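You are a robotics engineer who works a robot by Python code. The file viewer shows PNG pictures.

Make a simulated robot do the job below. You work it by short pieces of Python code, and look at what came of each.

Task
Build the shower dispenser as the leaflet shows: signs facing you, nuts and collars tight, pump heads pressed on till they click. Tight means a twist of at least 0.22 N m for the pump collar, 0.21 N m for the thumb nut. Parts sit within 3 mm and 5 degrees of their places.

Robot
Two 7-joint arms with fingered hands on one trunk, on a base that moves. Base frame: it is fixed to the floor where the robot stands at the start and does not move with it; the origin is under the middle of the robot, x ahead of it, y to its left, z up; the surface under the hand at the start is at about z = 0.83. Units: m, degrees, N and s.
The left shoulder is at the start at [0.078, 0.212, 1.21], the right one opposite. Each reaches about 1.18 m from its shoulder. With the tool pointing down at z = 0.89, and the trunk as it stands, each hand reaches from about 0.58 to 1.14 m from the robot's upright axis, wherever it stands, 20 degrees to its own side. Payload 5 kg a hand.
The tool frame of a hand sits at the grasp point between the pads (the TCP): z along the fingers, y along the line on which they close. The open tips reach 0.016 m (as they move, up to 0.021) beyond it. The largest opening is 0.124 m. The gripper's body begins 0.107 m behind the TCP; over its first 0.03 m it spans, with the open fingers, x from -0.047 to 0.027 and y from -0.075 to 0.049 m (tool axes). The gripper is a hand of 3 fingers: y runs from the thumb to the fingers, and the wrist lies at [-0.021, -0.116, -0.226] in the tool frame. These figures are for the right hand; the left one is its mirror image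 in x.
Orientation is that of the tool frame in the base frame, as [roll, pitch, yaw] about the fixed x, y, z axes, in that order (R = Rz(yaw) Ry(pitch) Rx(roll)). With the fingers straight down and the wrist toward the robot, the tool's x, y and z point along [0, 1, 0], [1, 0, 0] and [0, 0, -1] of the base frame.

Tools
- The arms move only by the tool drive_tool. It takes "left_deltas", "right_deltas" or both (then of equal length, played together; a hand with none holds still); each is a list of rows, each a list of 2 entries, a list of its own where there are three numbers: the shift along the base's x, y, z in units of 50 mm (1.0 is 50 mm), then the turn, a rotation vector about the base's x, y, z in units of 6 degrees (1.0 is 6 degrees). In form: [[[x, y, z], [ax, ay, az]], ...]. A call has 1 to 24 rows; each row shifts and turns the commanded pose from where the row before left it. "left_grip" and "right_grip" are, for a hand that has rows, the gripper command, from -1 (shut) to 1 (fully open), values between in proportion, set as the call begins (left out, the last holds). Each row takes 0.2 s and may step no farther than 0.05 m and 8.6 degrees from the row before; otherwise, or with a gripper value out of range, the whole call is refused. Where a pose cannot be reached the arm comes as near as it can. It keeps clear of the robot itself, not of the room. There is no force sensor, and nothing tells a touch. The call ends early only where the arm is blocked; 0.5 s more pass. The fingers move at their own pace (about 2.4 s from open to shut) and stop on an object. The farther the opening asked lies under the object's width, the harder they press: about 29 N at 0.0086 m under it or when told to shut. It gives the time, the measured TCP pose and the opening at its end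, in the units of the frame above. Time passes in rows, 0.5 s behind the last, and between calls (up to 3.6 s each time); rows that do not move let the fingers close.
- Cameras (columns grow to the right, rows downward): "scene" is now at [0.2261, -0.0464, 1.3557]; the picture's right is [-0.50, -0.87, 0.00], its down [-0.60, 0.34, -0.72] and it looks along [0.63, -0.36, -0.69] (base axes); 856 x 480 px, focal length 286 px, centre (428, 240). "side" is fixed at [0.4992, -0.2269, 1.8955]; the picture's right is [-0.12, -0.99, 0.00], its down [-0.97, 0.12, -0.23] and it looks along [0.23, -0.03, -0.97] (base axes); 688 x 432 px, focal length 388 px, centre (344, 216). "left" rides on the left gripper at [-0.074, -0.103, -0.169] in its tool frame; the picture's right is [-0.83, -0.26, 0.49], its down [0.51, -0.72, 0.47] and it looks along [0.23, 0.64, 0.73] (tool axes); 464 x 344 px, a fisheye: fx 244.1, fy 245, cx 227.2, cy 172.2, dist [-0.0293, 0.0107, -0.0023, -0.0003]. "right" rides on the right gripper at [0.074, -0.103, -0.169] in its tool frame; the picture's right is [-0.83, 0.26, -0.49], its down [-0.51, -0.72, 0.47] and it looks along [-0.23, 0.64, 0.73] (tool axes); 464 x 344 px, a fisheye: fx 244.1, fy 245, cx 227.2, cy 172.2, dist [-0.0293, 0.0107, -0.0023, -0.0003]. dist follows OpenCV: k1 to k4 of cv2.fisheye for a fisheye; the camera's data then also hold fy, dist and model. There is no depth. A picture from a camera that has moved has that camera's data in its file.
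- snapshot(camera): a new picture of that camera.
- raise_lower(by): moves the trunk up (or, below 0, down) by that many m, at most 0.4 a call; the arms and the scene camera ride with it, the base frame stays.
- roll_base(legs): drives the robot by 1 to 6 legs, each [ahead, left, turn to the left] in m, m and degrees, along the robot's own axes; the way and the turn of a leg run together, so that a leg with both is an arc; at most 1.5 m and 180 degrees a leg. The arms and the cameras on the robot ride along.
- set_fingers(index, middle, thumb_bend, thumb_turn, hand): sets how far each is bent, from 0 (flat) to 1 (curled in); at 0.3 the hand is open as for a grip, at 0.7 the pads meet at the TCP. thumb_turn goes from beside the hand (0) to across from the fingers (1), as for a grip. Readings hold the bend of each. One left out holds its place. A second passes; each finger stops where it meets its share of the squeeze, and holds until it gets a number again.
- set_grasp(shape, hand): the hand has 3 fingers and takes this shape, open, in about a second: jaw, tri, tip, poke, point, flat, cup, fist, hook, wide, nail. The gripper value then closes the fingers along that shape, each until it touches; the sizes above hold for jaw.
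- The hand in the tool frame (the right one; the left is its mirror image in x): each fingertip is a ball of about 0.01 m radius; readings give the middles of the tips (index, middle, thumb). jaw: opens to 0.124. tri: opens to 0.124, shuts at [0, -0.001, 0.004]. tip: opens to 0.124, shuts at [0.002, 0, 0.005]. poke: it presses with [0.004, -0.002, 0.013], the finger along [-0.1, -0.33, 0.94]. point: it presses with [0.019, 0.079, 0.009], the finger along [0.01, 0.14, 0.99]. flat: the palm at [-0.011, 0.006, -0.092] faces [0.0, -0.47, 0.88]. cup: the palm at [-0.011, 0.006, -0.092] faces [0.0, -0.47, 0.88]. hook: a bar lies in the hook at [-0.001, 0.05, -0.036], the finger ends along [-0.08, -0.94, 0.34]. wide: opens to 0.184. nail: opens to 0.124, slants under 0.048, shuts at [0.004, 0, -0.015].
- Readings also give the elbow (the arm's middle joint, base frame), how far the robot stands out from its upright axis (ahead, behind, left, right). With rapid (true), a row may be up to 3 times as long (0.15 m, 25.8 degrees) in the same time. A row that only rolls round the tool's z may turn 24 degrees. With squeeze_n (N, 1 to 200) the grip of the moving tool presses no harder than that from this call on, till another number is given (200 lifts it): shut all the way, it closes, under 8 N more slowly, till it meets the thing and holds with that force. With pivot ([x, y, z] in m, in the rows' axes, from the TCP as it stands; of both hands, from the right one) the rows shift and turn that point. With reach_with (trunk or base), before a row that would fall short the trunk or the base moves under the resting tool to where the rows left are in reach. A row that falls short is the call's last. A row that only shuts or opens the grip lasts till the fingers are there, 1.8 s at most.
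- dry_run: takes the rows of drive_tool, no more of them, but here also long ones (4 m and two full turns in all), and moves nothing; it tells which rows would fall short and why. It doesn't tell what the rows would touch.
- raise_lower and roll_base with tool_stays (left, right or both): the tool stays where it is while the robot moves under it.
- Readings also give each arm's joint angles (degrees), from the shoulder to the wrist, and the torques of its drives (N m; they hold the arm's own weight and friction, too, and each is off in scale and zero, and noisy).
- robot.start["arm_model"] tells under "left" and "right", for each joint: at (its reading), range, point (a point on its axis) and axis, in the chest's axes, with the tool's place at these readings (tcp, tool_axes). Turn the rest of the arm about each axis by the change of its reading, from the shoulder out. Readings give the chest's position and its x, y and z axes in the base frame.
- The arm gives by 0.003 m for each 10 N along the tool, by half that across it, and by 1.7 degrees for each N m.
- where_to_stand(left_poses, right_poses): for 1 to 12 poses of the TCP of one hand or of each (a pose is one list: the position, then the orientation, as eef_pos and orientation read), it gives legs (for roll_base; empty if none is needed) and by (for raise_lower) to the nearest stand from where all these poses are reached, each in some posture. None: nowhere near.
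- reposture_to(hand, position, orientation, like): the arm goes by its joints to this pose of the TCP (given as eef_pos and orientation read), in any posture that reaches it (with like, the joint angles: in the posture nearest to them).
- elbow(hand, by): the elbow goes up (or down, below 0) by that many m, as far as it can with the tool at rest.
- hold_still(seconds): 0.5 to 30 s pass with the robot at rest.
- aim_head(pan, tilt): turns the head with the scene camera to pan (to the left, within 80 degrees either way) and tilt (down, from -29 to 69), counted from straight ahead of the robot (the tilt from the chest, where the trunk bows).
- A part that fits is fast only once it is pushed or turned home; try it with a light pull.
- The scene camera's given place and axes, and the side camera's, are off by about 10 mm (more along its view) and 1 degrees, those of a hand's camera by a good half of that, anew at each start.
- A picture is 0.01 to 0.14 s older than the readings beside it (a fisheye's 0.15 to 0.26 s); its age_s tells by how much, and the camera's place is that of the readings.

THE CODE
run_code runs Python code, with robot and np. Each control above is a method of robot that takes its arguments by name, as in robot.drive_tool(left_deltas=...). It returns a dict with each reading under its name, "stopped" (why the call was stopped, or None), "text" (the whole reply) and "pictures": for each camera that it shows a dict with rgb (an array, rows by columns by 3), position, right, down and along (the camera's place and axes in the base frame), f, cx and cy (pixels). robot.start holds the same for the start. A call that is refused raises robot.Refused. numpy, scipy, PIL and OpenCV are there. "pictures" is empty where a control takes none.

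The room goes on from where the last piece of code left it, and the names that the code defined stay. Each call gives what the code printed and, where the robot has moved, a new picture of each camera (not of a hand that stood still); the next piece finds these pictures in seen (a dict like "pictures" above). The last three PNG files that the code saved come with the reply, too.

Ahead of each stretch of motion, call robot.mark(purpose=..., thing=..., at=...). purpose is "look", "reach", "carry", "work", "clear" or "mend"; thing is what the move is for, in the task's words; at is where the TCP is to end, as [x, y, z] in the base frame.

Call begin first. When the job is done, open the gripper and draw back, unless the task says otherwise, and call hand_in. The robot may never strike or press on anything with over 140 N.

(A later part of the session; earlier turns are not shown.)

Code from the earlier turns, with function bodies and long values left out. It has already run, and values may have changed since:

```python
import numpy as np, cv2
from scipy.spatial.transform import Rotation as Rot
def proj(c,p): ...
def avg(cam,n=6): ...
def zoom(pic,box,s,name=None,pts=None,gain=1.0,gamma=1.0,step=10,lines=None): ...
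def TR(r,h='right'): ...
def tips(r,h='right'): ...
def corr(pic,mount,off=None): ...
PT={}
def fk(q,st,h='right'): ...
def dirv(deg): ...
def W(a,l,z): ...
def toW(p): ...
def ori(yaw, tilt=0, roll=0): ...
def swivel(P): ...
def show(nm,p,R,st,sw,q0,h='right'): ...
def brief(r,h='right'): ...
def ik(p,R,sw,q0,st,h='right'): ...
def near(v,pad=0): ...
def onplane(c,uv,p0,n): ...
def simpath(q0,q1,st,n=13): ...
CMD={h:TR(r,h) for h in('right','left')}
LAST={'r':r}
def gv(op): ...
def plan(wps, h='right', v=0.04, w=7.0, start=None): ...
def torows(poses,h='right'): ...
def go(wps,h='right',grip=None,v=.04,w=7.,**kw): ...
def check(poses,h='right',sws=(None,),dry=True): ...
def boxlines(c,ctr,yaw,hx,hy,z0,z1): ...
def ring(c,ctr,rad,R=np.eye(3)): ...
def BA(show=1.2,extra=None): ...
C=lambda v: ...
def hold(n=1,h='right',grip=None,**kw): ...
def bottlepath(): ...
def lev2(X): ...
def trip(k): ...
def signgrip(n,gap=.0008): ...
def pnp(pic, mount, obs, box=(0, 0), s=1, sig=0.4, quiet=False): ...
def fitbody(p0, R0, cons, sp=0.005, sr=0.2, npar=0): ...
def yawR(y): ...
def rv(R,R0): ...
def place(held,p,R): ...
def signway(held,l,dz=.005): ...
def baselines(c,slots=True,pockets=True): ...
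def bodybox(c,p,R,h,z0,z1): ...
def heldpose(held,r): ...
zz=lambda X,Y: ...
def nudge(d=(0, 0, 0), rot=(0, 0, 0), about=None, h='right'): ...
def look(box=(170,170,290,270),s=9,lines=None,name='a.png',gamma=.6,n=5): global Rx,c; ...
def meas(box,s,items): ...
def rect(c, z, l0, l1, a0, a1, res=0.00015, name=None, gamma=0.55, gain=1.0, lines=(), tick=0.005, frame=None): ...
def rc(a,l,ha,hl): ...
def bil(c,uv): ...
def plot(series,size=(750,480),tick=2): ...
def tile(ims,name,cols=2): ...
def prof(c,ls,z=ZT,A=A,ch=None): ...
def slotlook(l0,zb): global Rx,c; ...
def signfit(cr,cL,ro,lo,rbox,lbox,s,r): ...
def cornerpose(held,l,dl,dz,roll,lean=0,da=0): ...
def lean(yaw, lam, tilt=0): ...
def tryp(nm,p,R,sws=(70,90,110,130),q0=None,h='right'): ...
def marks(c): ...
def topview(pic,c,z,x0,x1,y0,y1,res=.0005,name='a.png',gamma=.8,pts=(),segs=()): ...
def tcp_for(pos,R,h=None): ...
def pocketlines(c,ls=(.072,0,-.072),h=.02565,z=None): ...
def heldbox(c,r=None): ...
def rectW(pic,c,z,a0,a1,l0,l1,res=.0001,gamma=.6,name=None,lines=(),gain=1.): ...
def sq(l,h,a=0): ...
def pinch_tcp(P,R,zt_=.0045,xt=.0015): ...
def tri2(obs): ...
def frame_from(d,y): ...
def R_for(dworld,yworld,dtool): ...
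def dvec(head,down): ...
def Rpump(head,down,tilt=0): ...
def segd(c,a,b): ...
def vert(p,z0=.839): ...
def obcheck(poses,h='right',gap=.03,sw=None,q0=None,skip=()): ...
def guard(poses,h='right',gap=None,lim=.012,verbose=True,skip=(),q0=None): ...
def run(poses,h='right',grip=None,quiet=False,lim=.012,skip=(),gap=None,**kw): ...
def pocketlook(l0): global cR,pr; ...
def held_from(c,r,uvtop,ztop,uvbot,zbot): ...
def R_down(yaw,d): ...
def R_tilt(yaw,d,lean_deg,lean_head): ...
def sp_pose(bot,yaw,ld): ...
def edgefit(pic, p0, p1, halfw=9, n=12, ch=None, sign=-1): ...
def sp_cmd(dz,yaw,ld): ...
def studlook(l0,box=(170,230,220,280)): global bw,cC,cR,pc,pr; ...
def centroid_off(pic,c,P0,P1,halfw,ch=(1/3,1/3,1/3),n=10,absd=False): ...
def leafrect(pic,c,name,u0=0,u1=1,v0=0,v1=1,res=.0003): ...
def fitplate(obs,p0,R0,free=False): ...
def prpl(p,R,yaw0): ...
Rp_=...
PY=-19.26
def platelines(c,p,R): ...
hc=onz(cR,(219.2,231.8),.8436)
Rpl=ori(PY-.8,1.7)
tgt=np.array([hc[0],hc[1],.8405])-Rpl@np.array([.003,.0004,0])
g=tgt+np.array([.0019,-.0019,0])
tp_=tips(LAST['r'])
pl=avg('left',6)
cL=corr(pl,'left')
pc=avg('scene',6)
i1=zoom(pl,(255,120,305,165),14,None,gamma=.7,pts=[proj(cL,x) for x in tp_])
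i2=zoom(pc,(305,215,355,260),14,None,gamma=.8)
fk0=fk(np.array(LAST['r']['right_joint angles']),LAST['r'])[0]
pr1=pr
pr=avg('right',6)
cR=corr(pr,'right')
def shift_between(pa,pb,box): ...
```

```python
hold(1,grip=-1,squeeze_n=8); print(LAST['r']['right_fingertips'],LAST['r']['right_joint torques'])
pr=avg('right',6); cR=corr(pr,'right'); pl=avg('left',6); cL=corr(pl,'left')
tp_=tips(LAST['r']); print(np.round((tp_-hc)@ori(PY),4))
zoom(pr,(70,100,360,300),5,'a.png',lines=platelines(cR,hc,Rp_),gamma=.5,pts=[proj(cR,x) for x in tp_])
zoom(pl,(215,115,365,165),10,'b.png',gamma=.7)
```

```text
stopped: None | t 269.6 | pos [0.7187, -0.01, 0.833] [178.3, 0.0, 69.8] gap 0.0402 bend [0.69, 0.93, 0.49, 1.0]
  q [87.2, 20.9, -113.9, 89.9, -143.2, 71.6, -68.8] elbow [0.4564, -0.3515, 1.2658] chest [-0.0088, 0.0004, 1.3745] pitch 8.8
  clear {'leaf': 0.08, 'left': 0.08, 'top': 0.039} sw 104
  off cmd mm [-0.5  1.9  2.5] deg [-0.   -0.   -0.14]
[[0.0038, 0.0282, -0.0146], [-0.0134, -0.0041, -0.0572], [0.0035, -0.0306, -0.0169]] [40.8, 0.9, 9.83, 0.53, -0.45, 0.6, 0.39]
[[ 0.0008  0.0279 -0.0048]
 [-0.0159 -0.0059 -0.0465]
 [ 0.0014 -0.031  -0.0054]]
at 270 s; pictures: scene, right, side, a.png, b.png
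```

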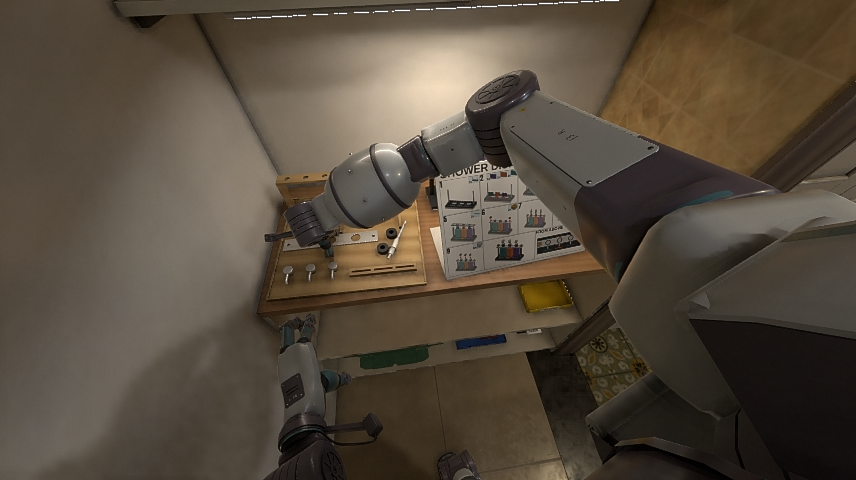

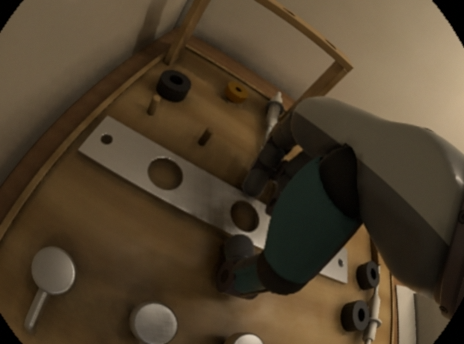

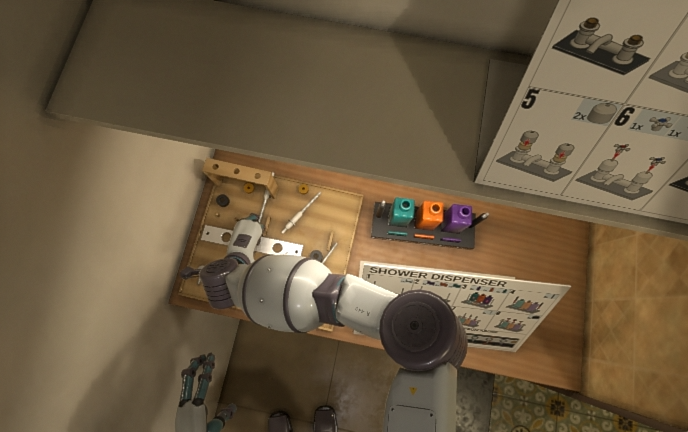

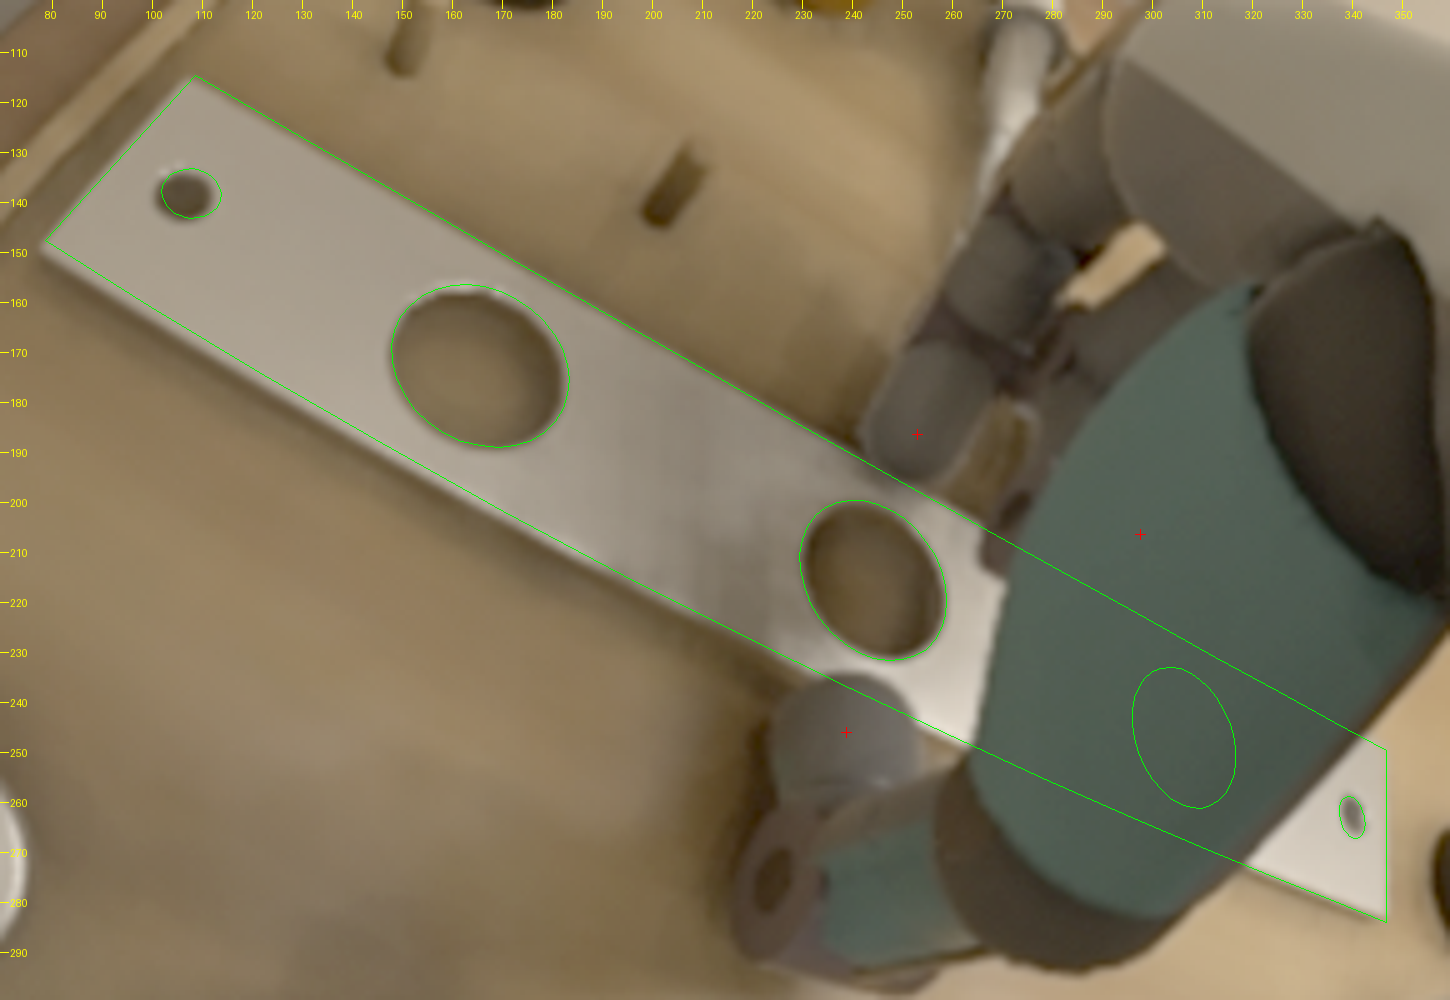

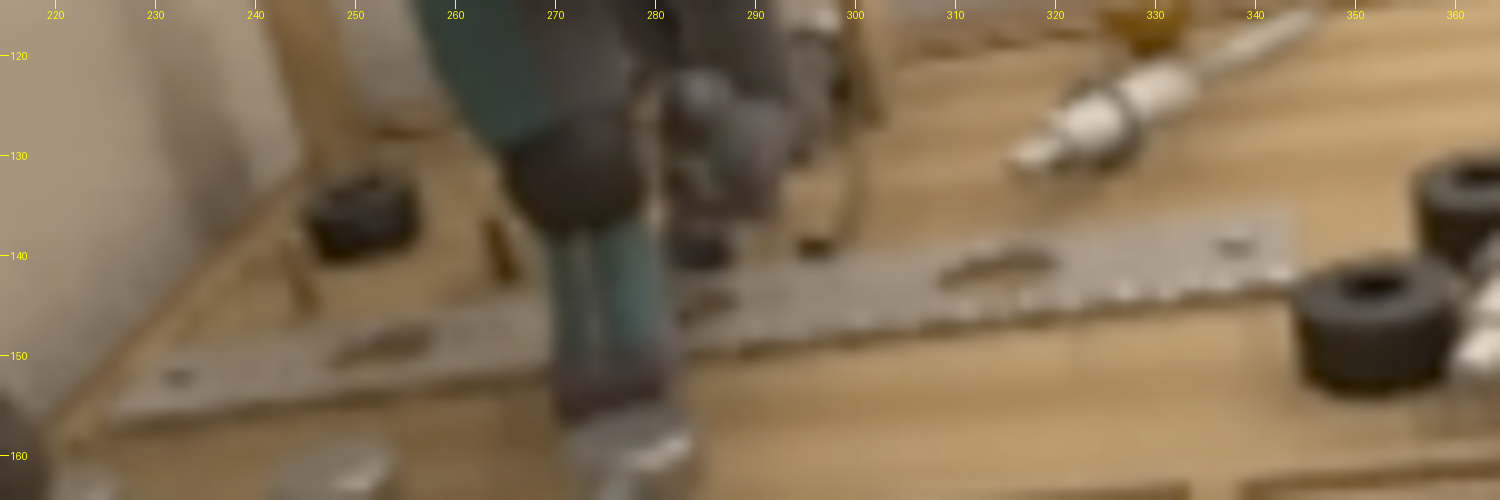

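```python
robot.mark(purpose='carry',thing='top plate',at=list(W(0,0,.958)))
go([(*nudge((0,0,.022)),.006)],quiet=True); brief(LAST['r']); print(LAST['r']['right_fingertips'],LAST['r']['right_joint torques'])
pr=avg('right',6); cR=corr(pr,'right'); pl=avg('left',6); cL=corr(pl,'left')
tp_=tips(LAST['r'])
zoom(pr,(70,100,360,300),5,'a.png',gamma=.5,pts=[proj(cR,x) for x in tp_])
zoom(pl,(215,115,365,165),10,'b.png',gamma=.7)
```

```text
stopped: None | t 271.7 | pos [0.718, -0.0099, 0.8536] [178.3, 0.1, 69.8] gap 0.0338 bend [0.7, 1.0, 0.5, 1.0]
  q [88.7, 21.5, -113.3, 91.8, -142.0, 72.9, -69.4] elbow [0.4608, -0.355, 1.2774] chest [-0.0084, 0.0004, 1.3744] pitch 8.8
  clear {'leaf': 0.086, 'left': 0.079, 'top': 0.06} sw 104
[[0.004, 0.0268, -0.0139], [-0.0119, -0.0032, -0.0711], [0.0026, -0.0294, -0.0154]] [43.4, -0.85, 11.98, 1.04, -1.05, 0.78, 0.35]
at 272 s; pictures: scene, right, side, a.png, b.png
```

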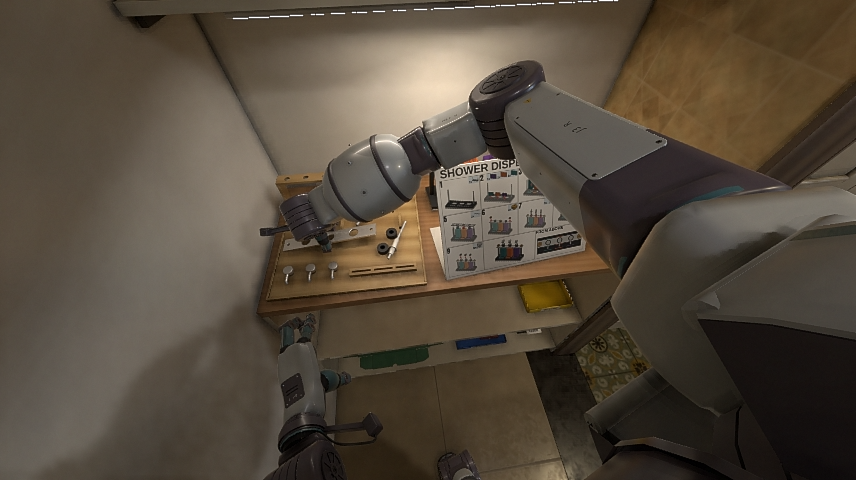

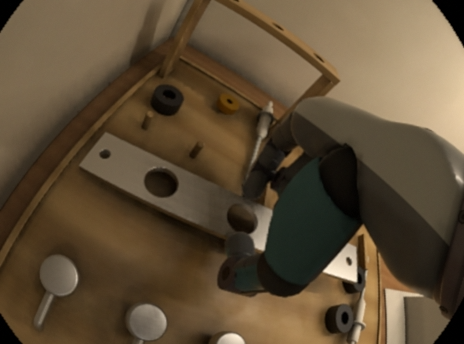

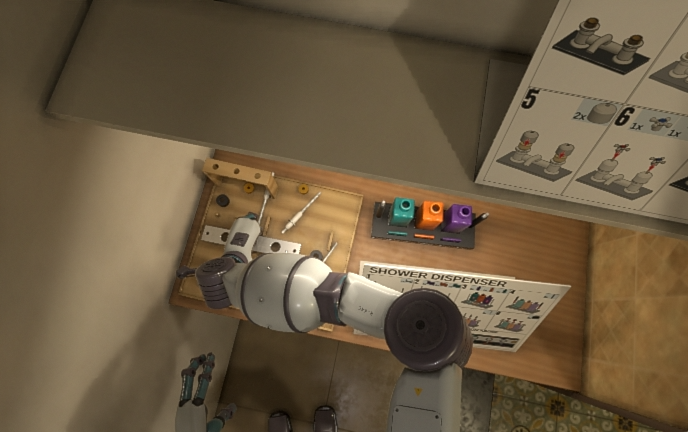

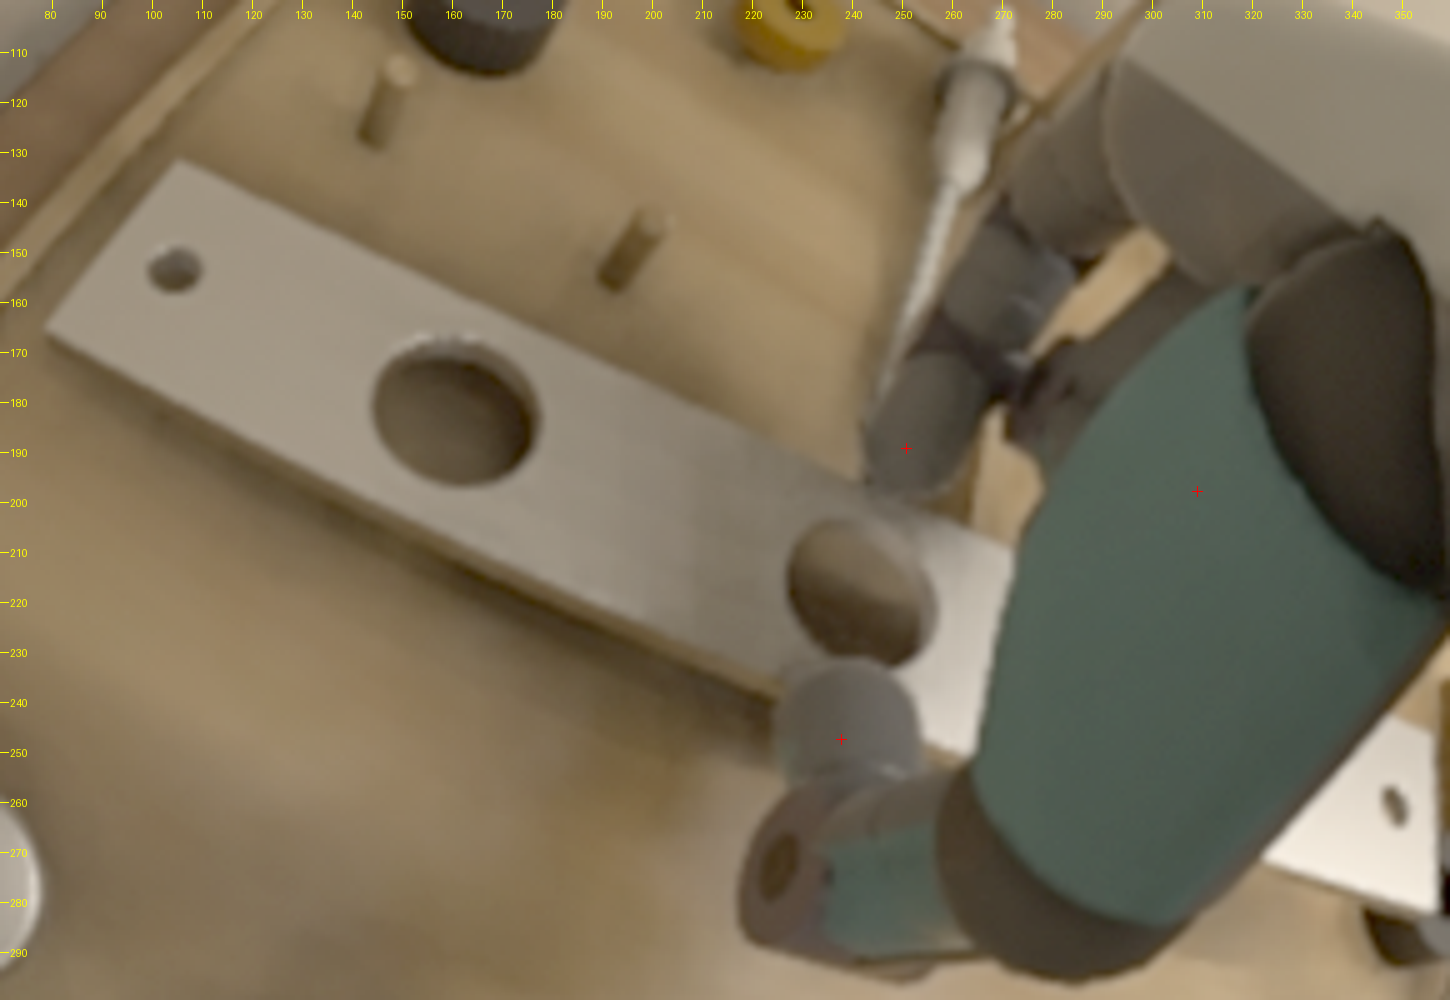

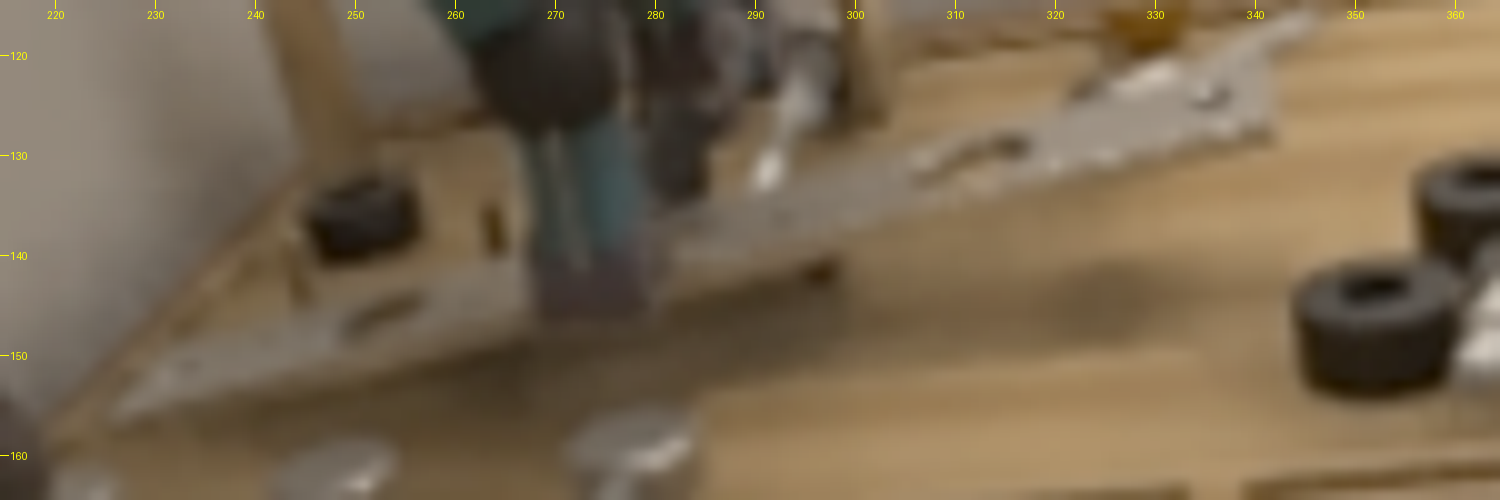

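```python
PLM={'hL':(0,.125),'h1':(0,.072),'h2':(0,0),'h3':(0,-.072),'hR':(0,-.125),'BL':(.0212,.1383),'FL':(-.0212,.1383),'BR':(.0212,-.1383),'FR':(-.0212,-.1383)}
pc=avg('scene',6); cC=corr(pc,'scene')
pp,Rp_=fitplate([(cR,'hL',(104.5,152.8)),(cR,'h1',(160.8,181.2)),(cR,'hR',(348.5,260.8)),(cR,'BL',(105.5,131)),(cR,'FL',(78,165)),(cR,'FR',(357.5,282)),(cR,'h2',(241.8,218))],hc,yawR(PY)); prpl(pp,Rp_,0)
print(np.round((tp_-pp)@Rp_,4))
i1=zoom(pr,(215,170,285,270),11,None,gamma=.45,gain=1.5,step=5); i2=zoom(pl,(258,118,298,158),18,None,gamma=.6,step=5); tile([i1,i2],'a.png')
zoom(pc,(275,210,400,265),12,'c.png',gamma=.9)
```

```text
res [ 0.2  0.5 -0.1 -0.1  0.4 -0.1 -0.1  0.1 -0.2 -0.4 -0.4  0.1  0.2 -0.1] size [0.023 0.139]
centre [ 0.7187 -0.0074  0.8621] yaw -19.43 back edge up -0.1 left end up -7.68
[[ 0.0266  0.0003  0.0063]
 [-0.0054 -0.0225  0.06  ]
 [-0.0296 -0.0003  0.006 ]]
at 272 s; pictures: a.png, c.png
```

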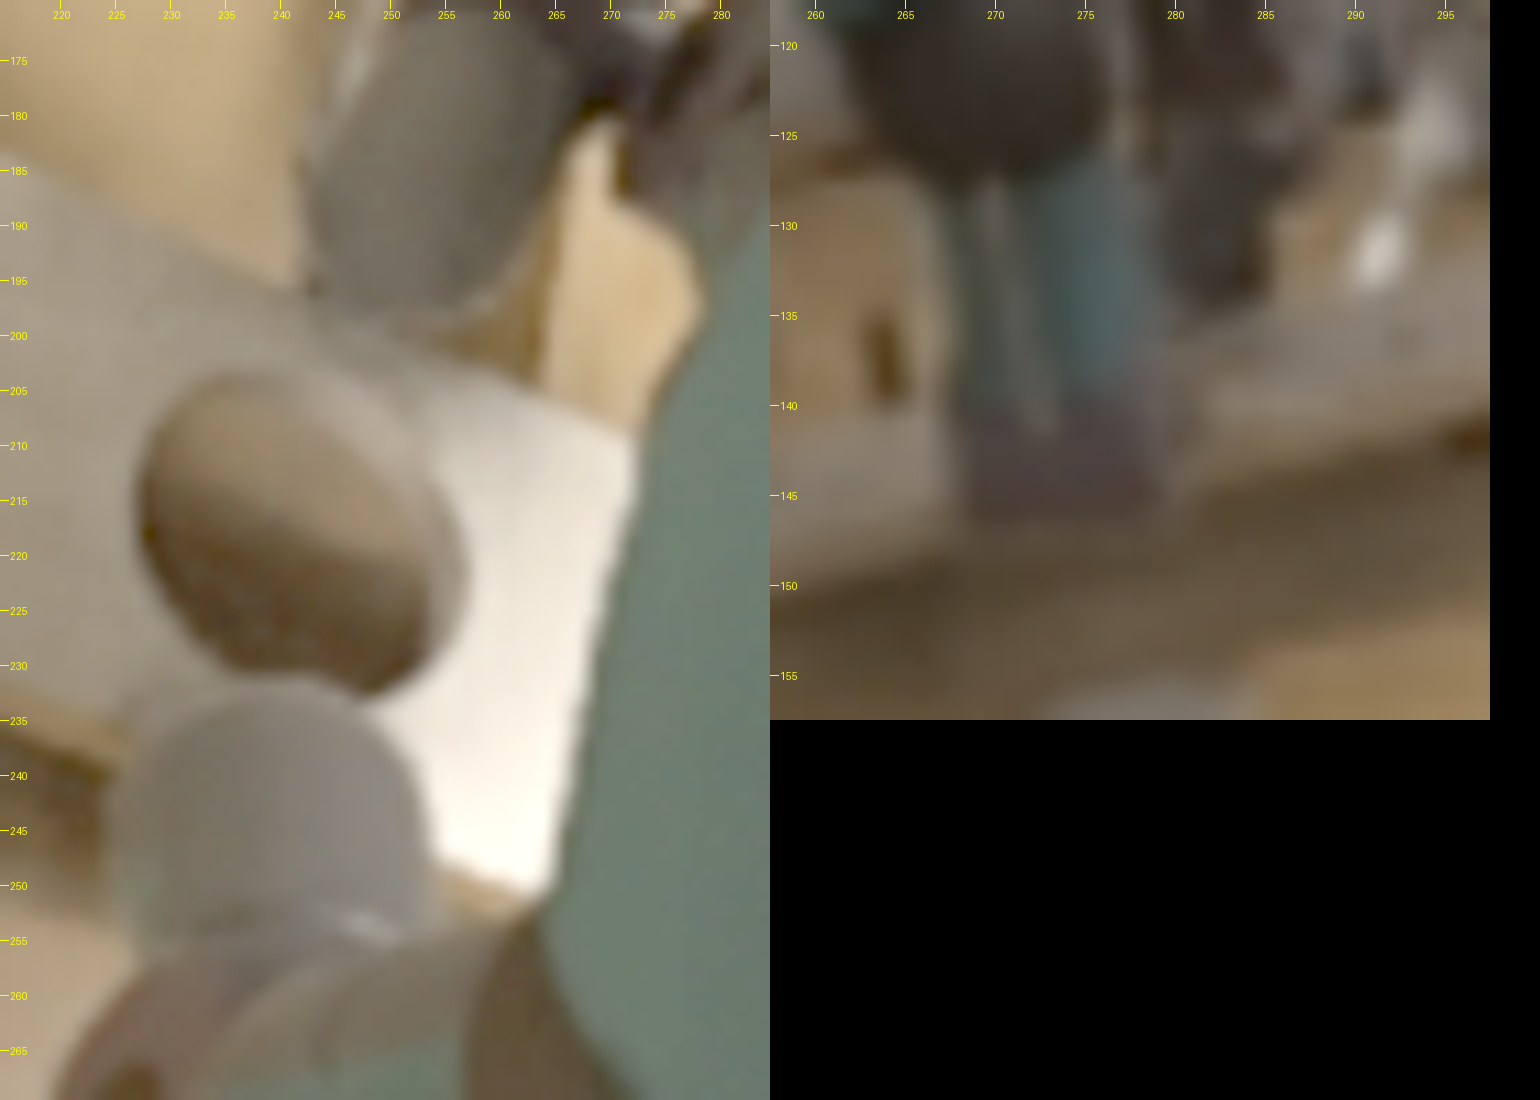

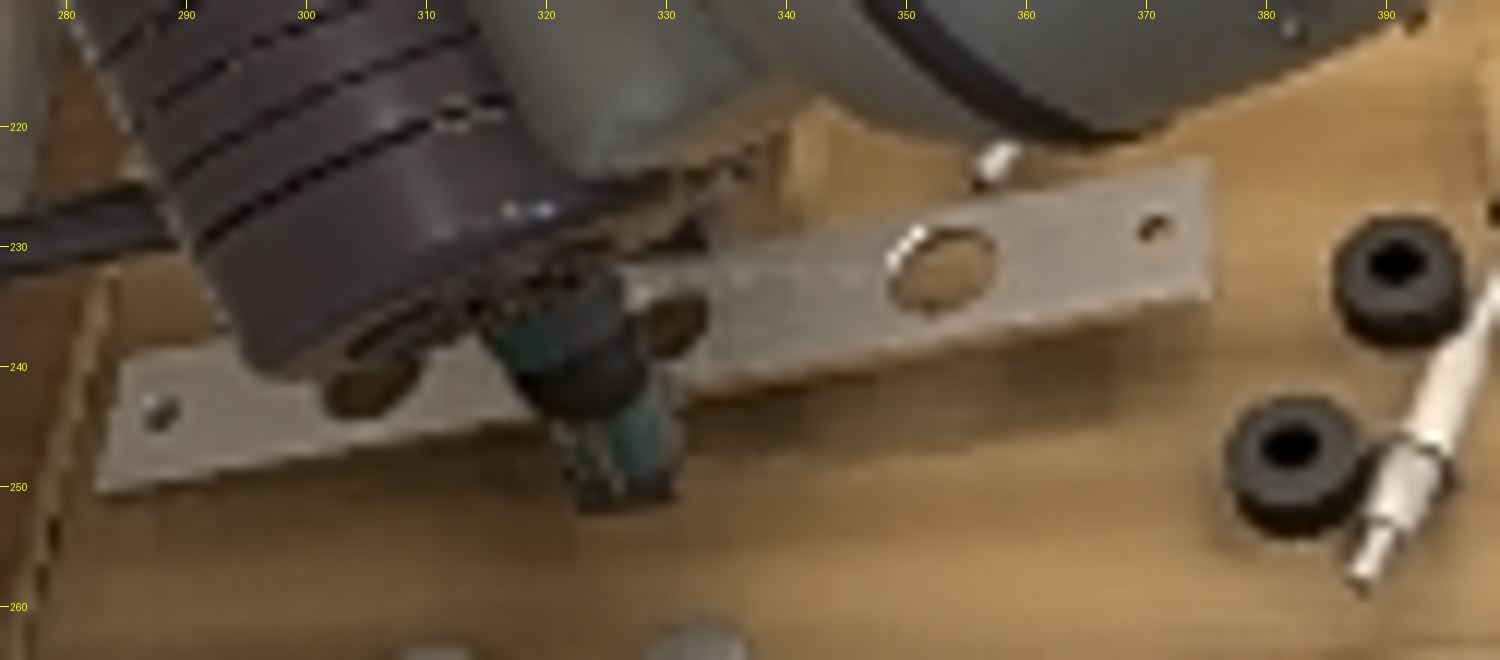

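```python
robot.mark(purpose='mend',thing='top plate',at=[.675,-.12,.85])
ax=dirv(-19.43+90); fw=dirv(-19.43)
colB=PT['colB']; rel=(colB-pp); print('collar rel',rel@fw,rel@ax)
d_=-(rel@ax+.0165+.046); sh=rel@fw-.003
print(d_,sh)
p0,R0=CMD['right']
p1=p0+[0,0,.004]-.006*fw-.02*ax
p2=p0+[0,0,.004]-.007*fw-(d_-.01)*ax
p3=p0+[0,0,.002]+sh*fw-d_*ax
ps=plan([(p1,R0,.008),(p2,R0,.014),(p3,R0,.008)])
run(ps)
print(LAST['r']['right_fingertips'])
pr=avg('right',6); cR=corr(pr,'right'); pl=avg('left',6); cL=corr(pl,'left')
zoom(pr,(70,100,380,310),5,'a.png',gamma=.5)
zoom(pl,(260,110,410,165),10,'b.png',gamma=.7)
```

```text
collar rel 8.44802676114564e-05 -0.18046121563335796
0.11796121563335797 -0.0029155197323885436
guard n 12 q [90, 35, -117, 103, -147, 70, -69] err 0.0 {'leaf': (0.038, 11)}
stopped: None | t 274.4 | pos [0.6752, -0.1205, 0.8551] [178.3, 0.1, 69.8] gap 0.0338 bend [0.7, 1.0, 0.5, 1.0]
  q [90.5, 34.6, -116.8, 103.3, -146.7, 70.9, -68.2] elbow [0.4166, -0.4553, 1.2969] chest [-0.0085, 0.0003, 1.3745] pitch 8.8
  clear {'leaf': 0.041, 'top': 0.062} sw 107
  off cmd mm [-2.   1.7  0.6] deg [-0.09  0.03 -0.14]
[[0.004, 0.0268, -0.0139], [-0.0119, -0.0032, -0.0711], [0.0026, -0.0294, -0.0154]]
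at 274 s; pictures: scene, right, side, a.png, b.png
```

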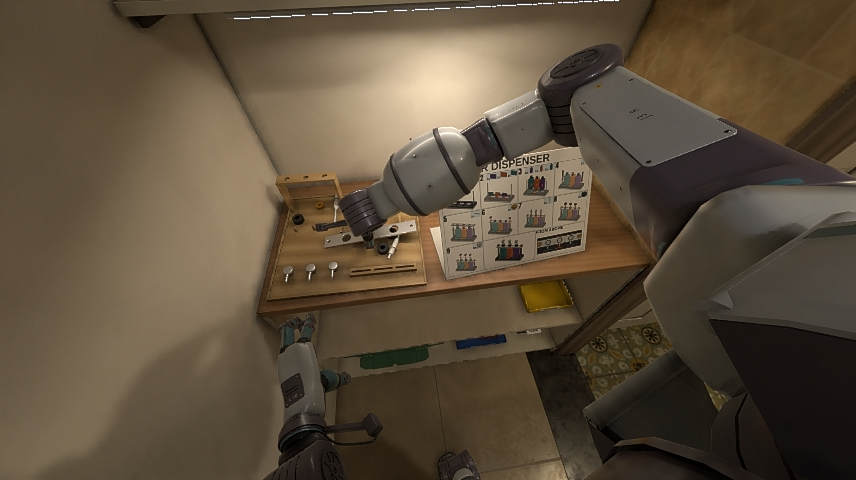

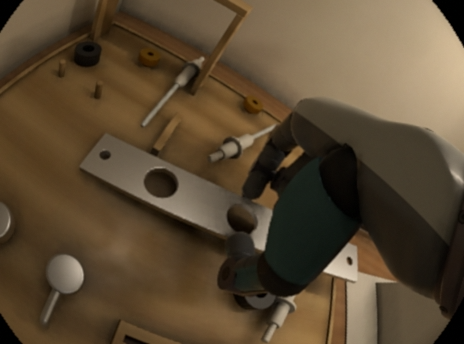

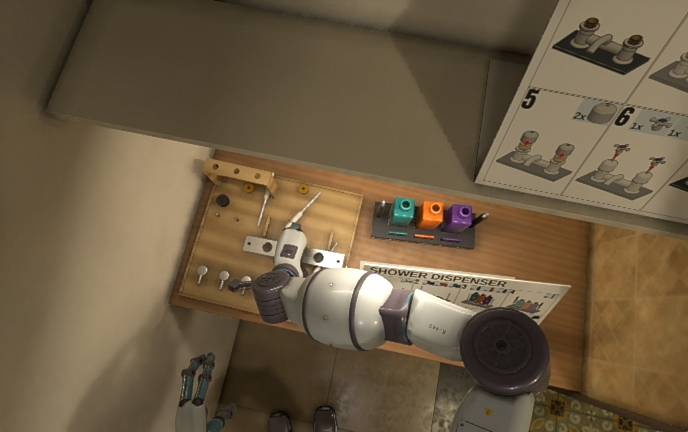

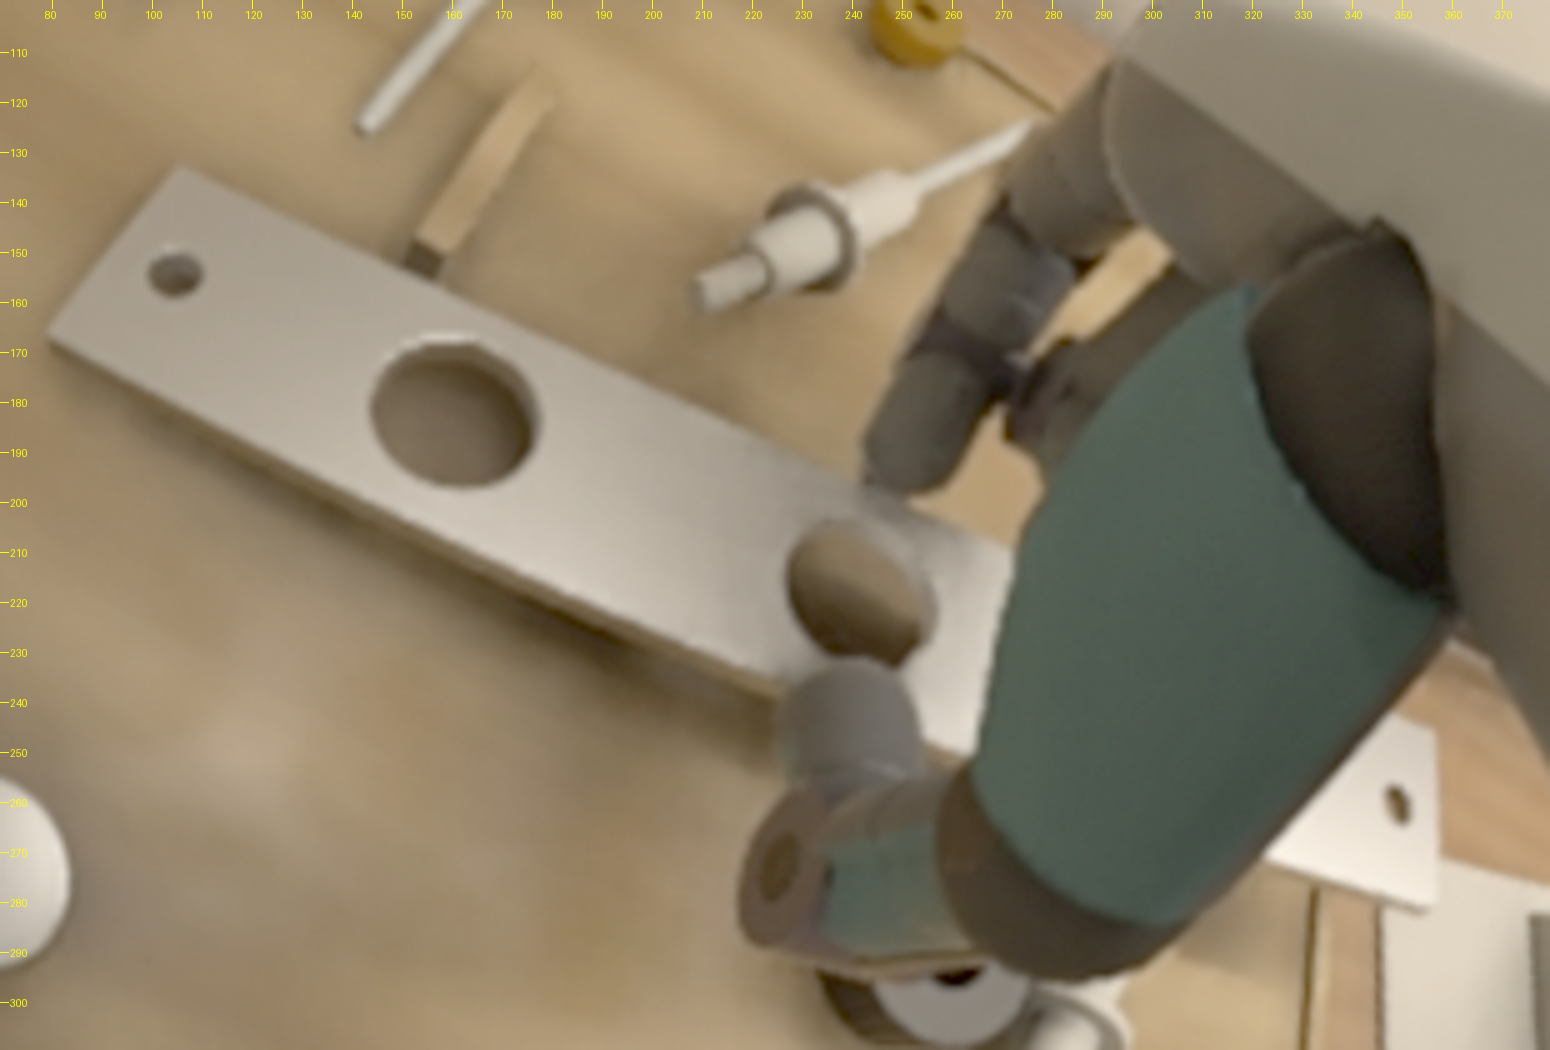

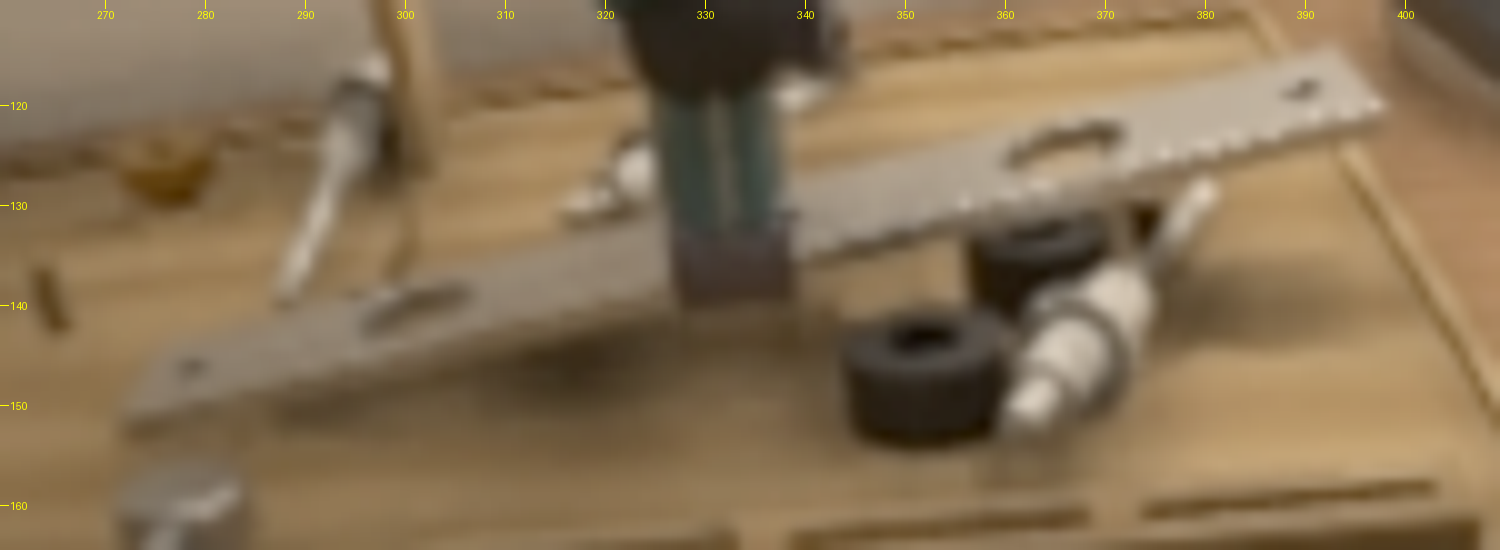

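```python
go([(*nudge((0,0,-.0078)),.003)],quiet=True); print(TR(LAST['r'])[0],LAST['r']['right_fingertips'])
hold(1,grip=gv(.054),quiet=True)
p0,R0=CMD['right']
Rpl=ori(-19.43,1.5,-4.8)
g=p0+[0,0,.04]+.003*ax
go([(p0+[0,0,.012],R0,.012),(g,Rpl,.02)],quiet=True)
r=robot.set_grasp(shape='jaw',hand='right'); LAST['r']=r; brief(r)
pr=avg('right',6); cR=corr(pr,'right'); pl=avg('left',6); cL=corr(pl,'left')
zoom(pr,(70,120,350,320),5,'a.png',gamma=.6)
zoom(pl,(260,110,410,165),10,'b.png',gamma=.7)
```

```text
[ 0.6757 -0.1203  0.8482] [[0.004, 0.0268, -0.0139], [-0.0119, -0.0032, -0.0711], [0.0026, -0.0294, -0.0154]]
stopped: None | t 279.7 | pos [0.6763, -0.1171, 0.8872] [178.8, 5.0, 70.4] gap 0.1176 bend [0.3, 0.36, 0.32, 0.98]
  q [93.7, 33.0, -116.5, 103.9, -141.3, 75.5, -72.9] elbow [0.4258, -0.4426, 1.3219] chest [-0.0086, 0.0004, 1.3745] pitch 8.8
  clear {'leaf': 0.062, 'top': 0.094} sw 107
at 280 s; pictures: scene, right, side, a.png, b.png
```

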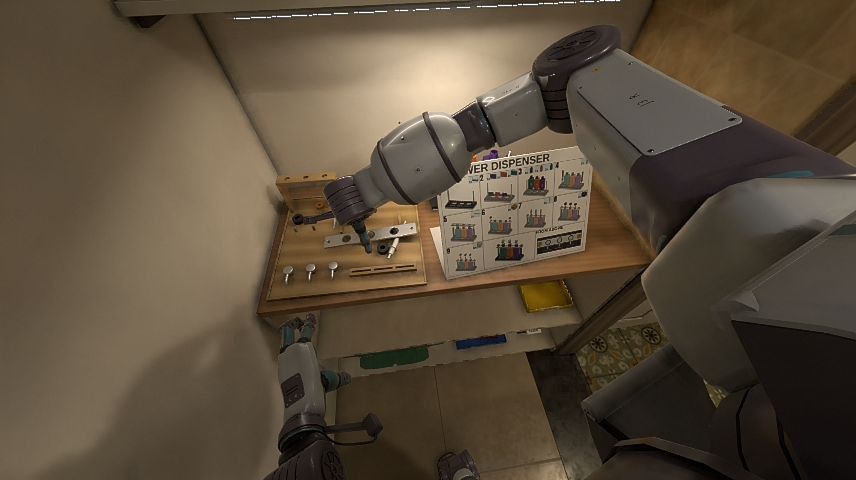

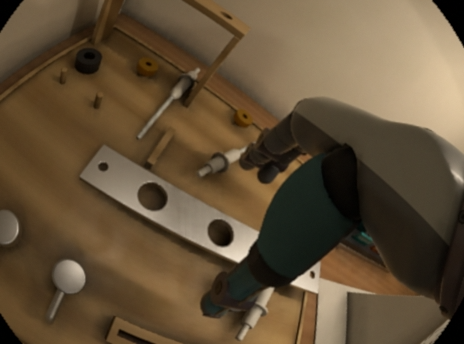

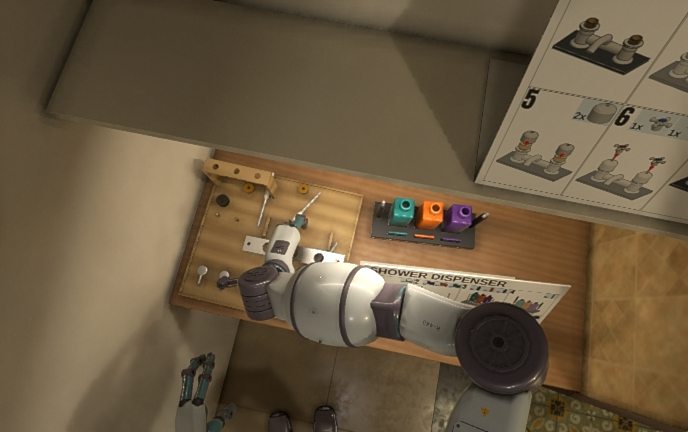

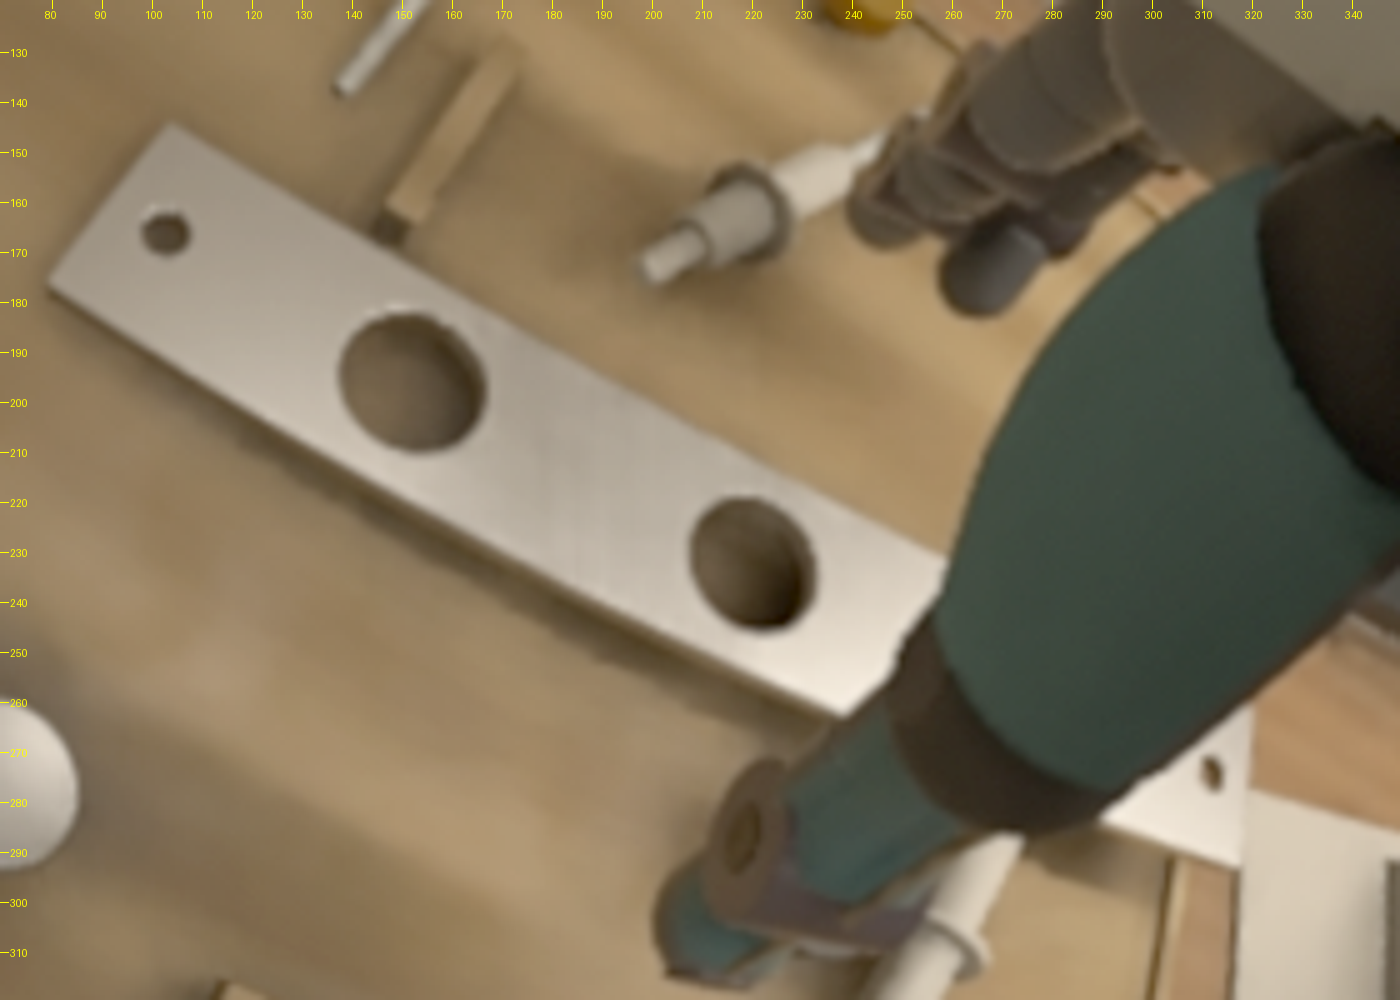

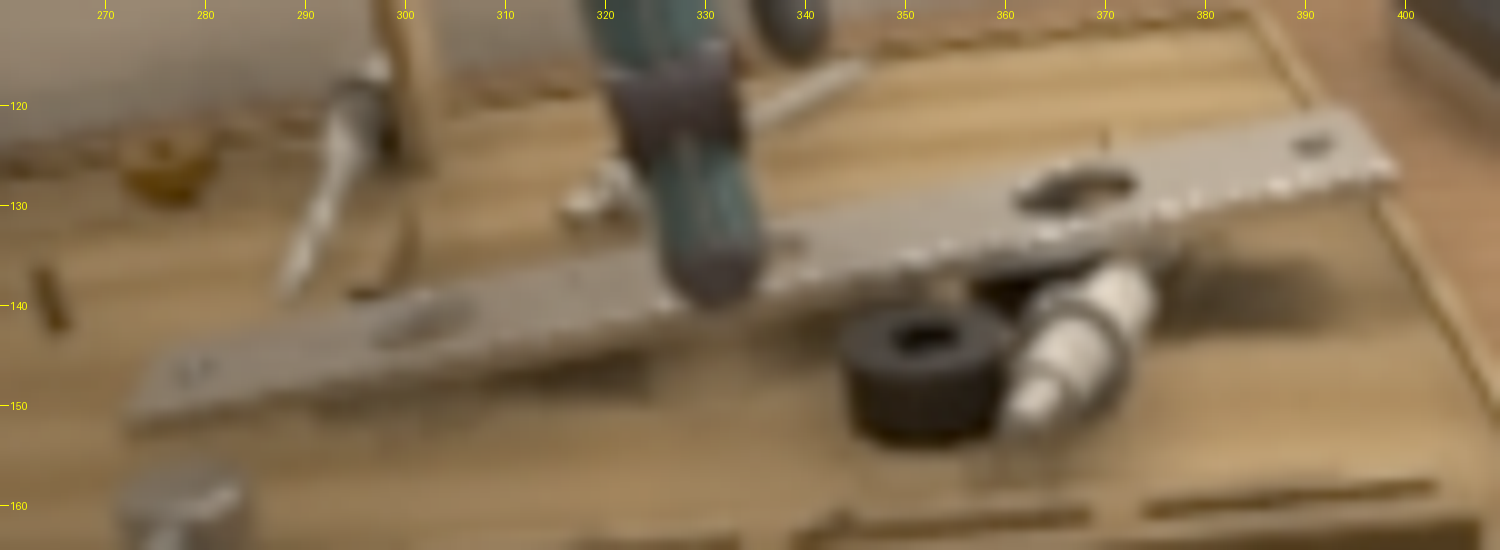

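```python
pp,Rp_=fitplate([(cR,'hL',(102.7,165.8)),(cR,'h1',(152,195.5)),(cR,'h2',(220,232.2)),(cR,'hR',(311.8,274.2)),(cR,'BL',(103.8,143.5)),(cR,'FL',(78.6,175.8)),(cR,'FR',(317.8,293.3)),(cL,'hL',(278.7,146.6)),(cL,'hR',(390.8,123.8)),(cL,'h3',(367,129))],pp,Rp_); prpl(pp,Rp_,0)
# tool frame aligned with the plate, 1.5 deg tilt so that the tip centres are level
Rpl=np.array([Rp_[:,1],Rp_[:,0],-Rp_[:,2]]).T@Rot.from_euler('x',-1.7,degrees=True).as_matrix()
print(np.round(Rpl,3),np.round(ori(-19.43,1.5,-4.8),3))
mid=pp-.0022*Rp_[:,2]
g=mid-Rpl@np.array([-.003,-.001,.0036])+np.array([.0018,-.0018,-.0012])
robot.mark(purpose='reach',thing='top plate',at=list(g))
ps=plan([(g+[0,0,.018],Rpl,.002),(g,Rpl,.005)])
run(ps,grip=gv(.053),squeeze_n=18)
tp_=tips(LAST['r']); print(np.round((tp_-pp)@Rp_,4))
pr=avg('right',6); cR=corr(pr,'right'); pl=avg('left',6); cL=corr(pl,'left')
zoom(pr,(150,150,350,300),7,'a.png',lines=platelines(cR,pp,Rp_),gamma=.6,pts=[proj(cR,x) for x in tp_])
zoom(pl,(300,110,370,160),14,'b.png',gamma=.7,pts=[proj(cL,x) for x in tp_])
```

```text
res [ 0.2  0.3  0.2  0.1  0.3 -0.1 -0.1 -0.  -0.1  0.2  0.  -0.2 -0.3  0.2 -0.1 -0.  -0.6  0.1 -0.6 -0.5] size [0.023 0.139]
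centre [ 0.6752 -0.1159  0.8561] yaw -19.30 back edge up -0.6 left end up -5.25
[[ 0.329  0.944 -0.013]
 [ 0.94  -0.329 -0.092]
 [-0.091  0.019 -0.996]] [[ 0.331  0.943 -0.003]
 [ 0.94  -0.33  -0.088]
 [-0.084  0.026 -0.996]]
guard n 12 q [91, 32, -117, 101, -143, 74, -72] err 0.0 {}
stopped: None | t 284.3 | pos [0.6764, -0.114, 0.8571] [178.9, 5.7, 70.4] gap 0.0521 bend [0.53, 0.53, 0.54, 1.0]
  q [91.3, 31.3, -117.1, 101.1, -142.8, 74.5, -72.1] elbow [0.4274, -0.431, 1.3016] chest [-0.0087, 0.0004, 1.3745] pitch 8.8
  clear {'leaf': 0.05, 'top': 0.063} sw 107
  off cmd mm [-2.4  1.1  1.1] deg [-0.44  0.12 -0.29]
[[ 0.0353  0.0097 -0.0025]
 [ 0.0365 -0.0142 -0.0026]
 [-0.0363  0.0025 -0.0037]]
at 284 s; pictures: scene, right, side, a.png, b.png
```

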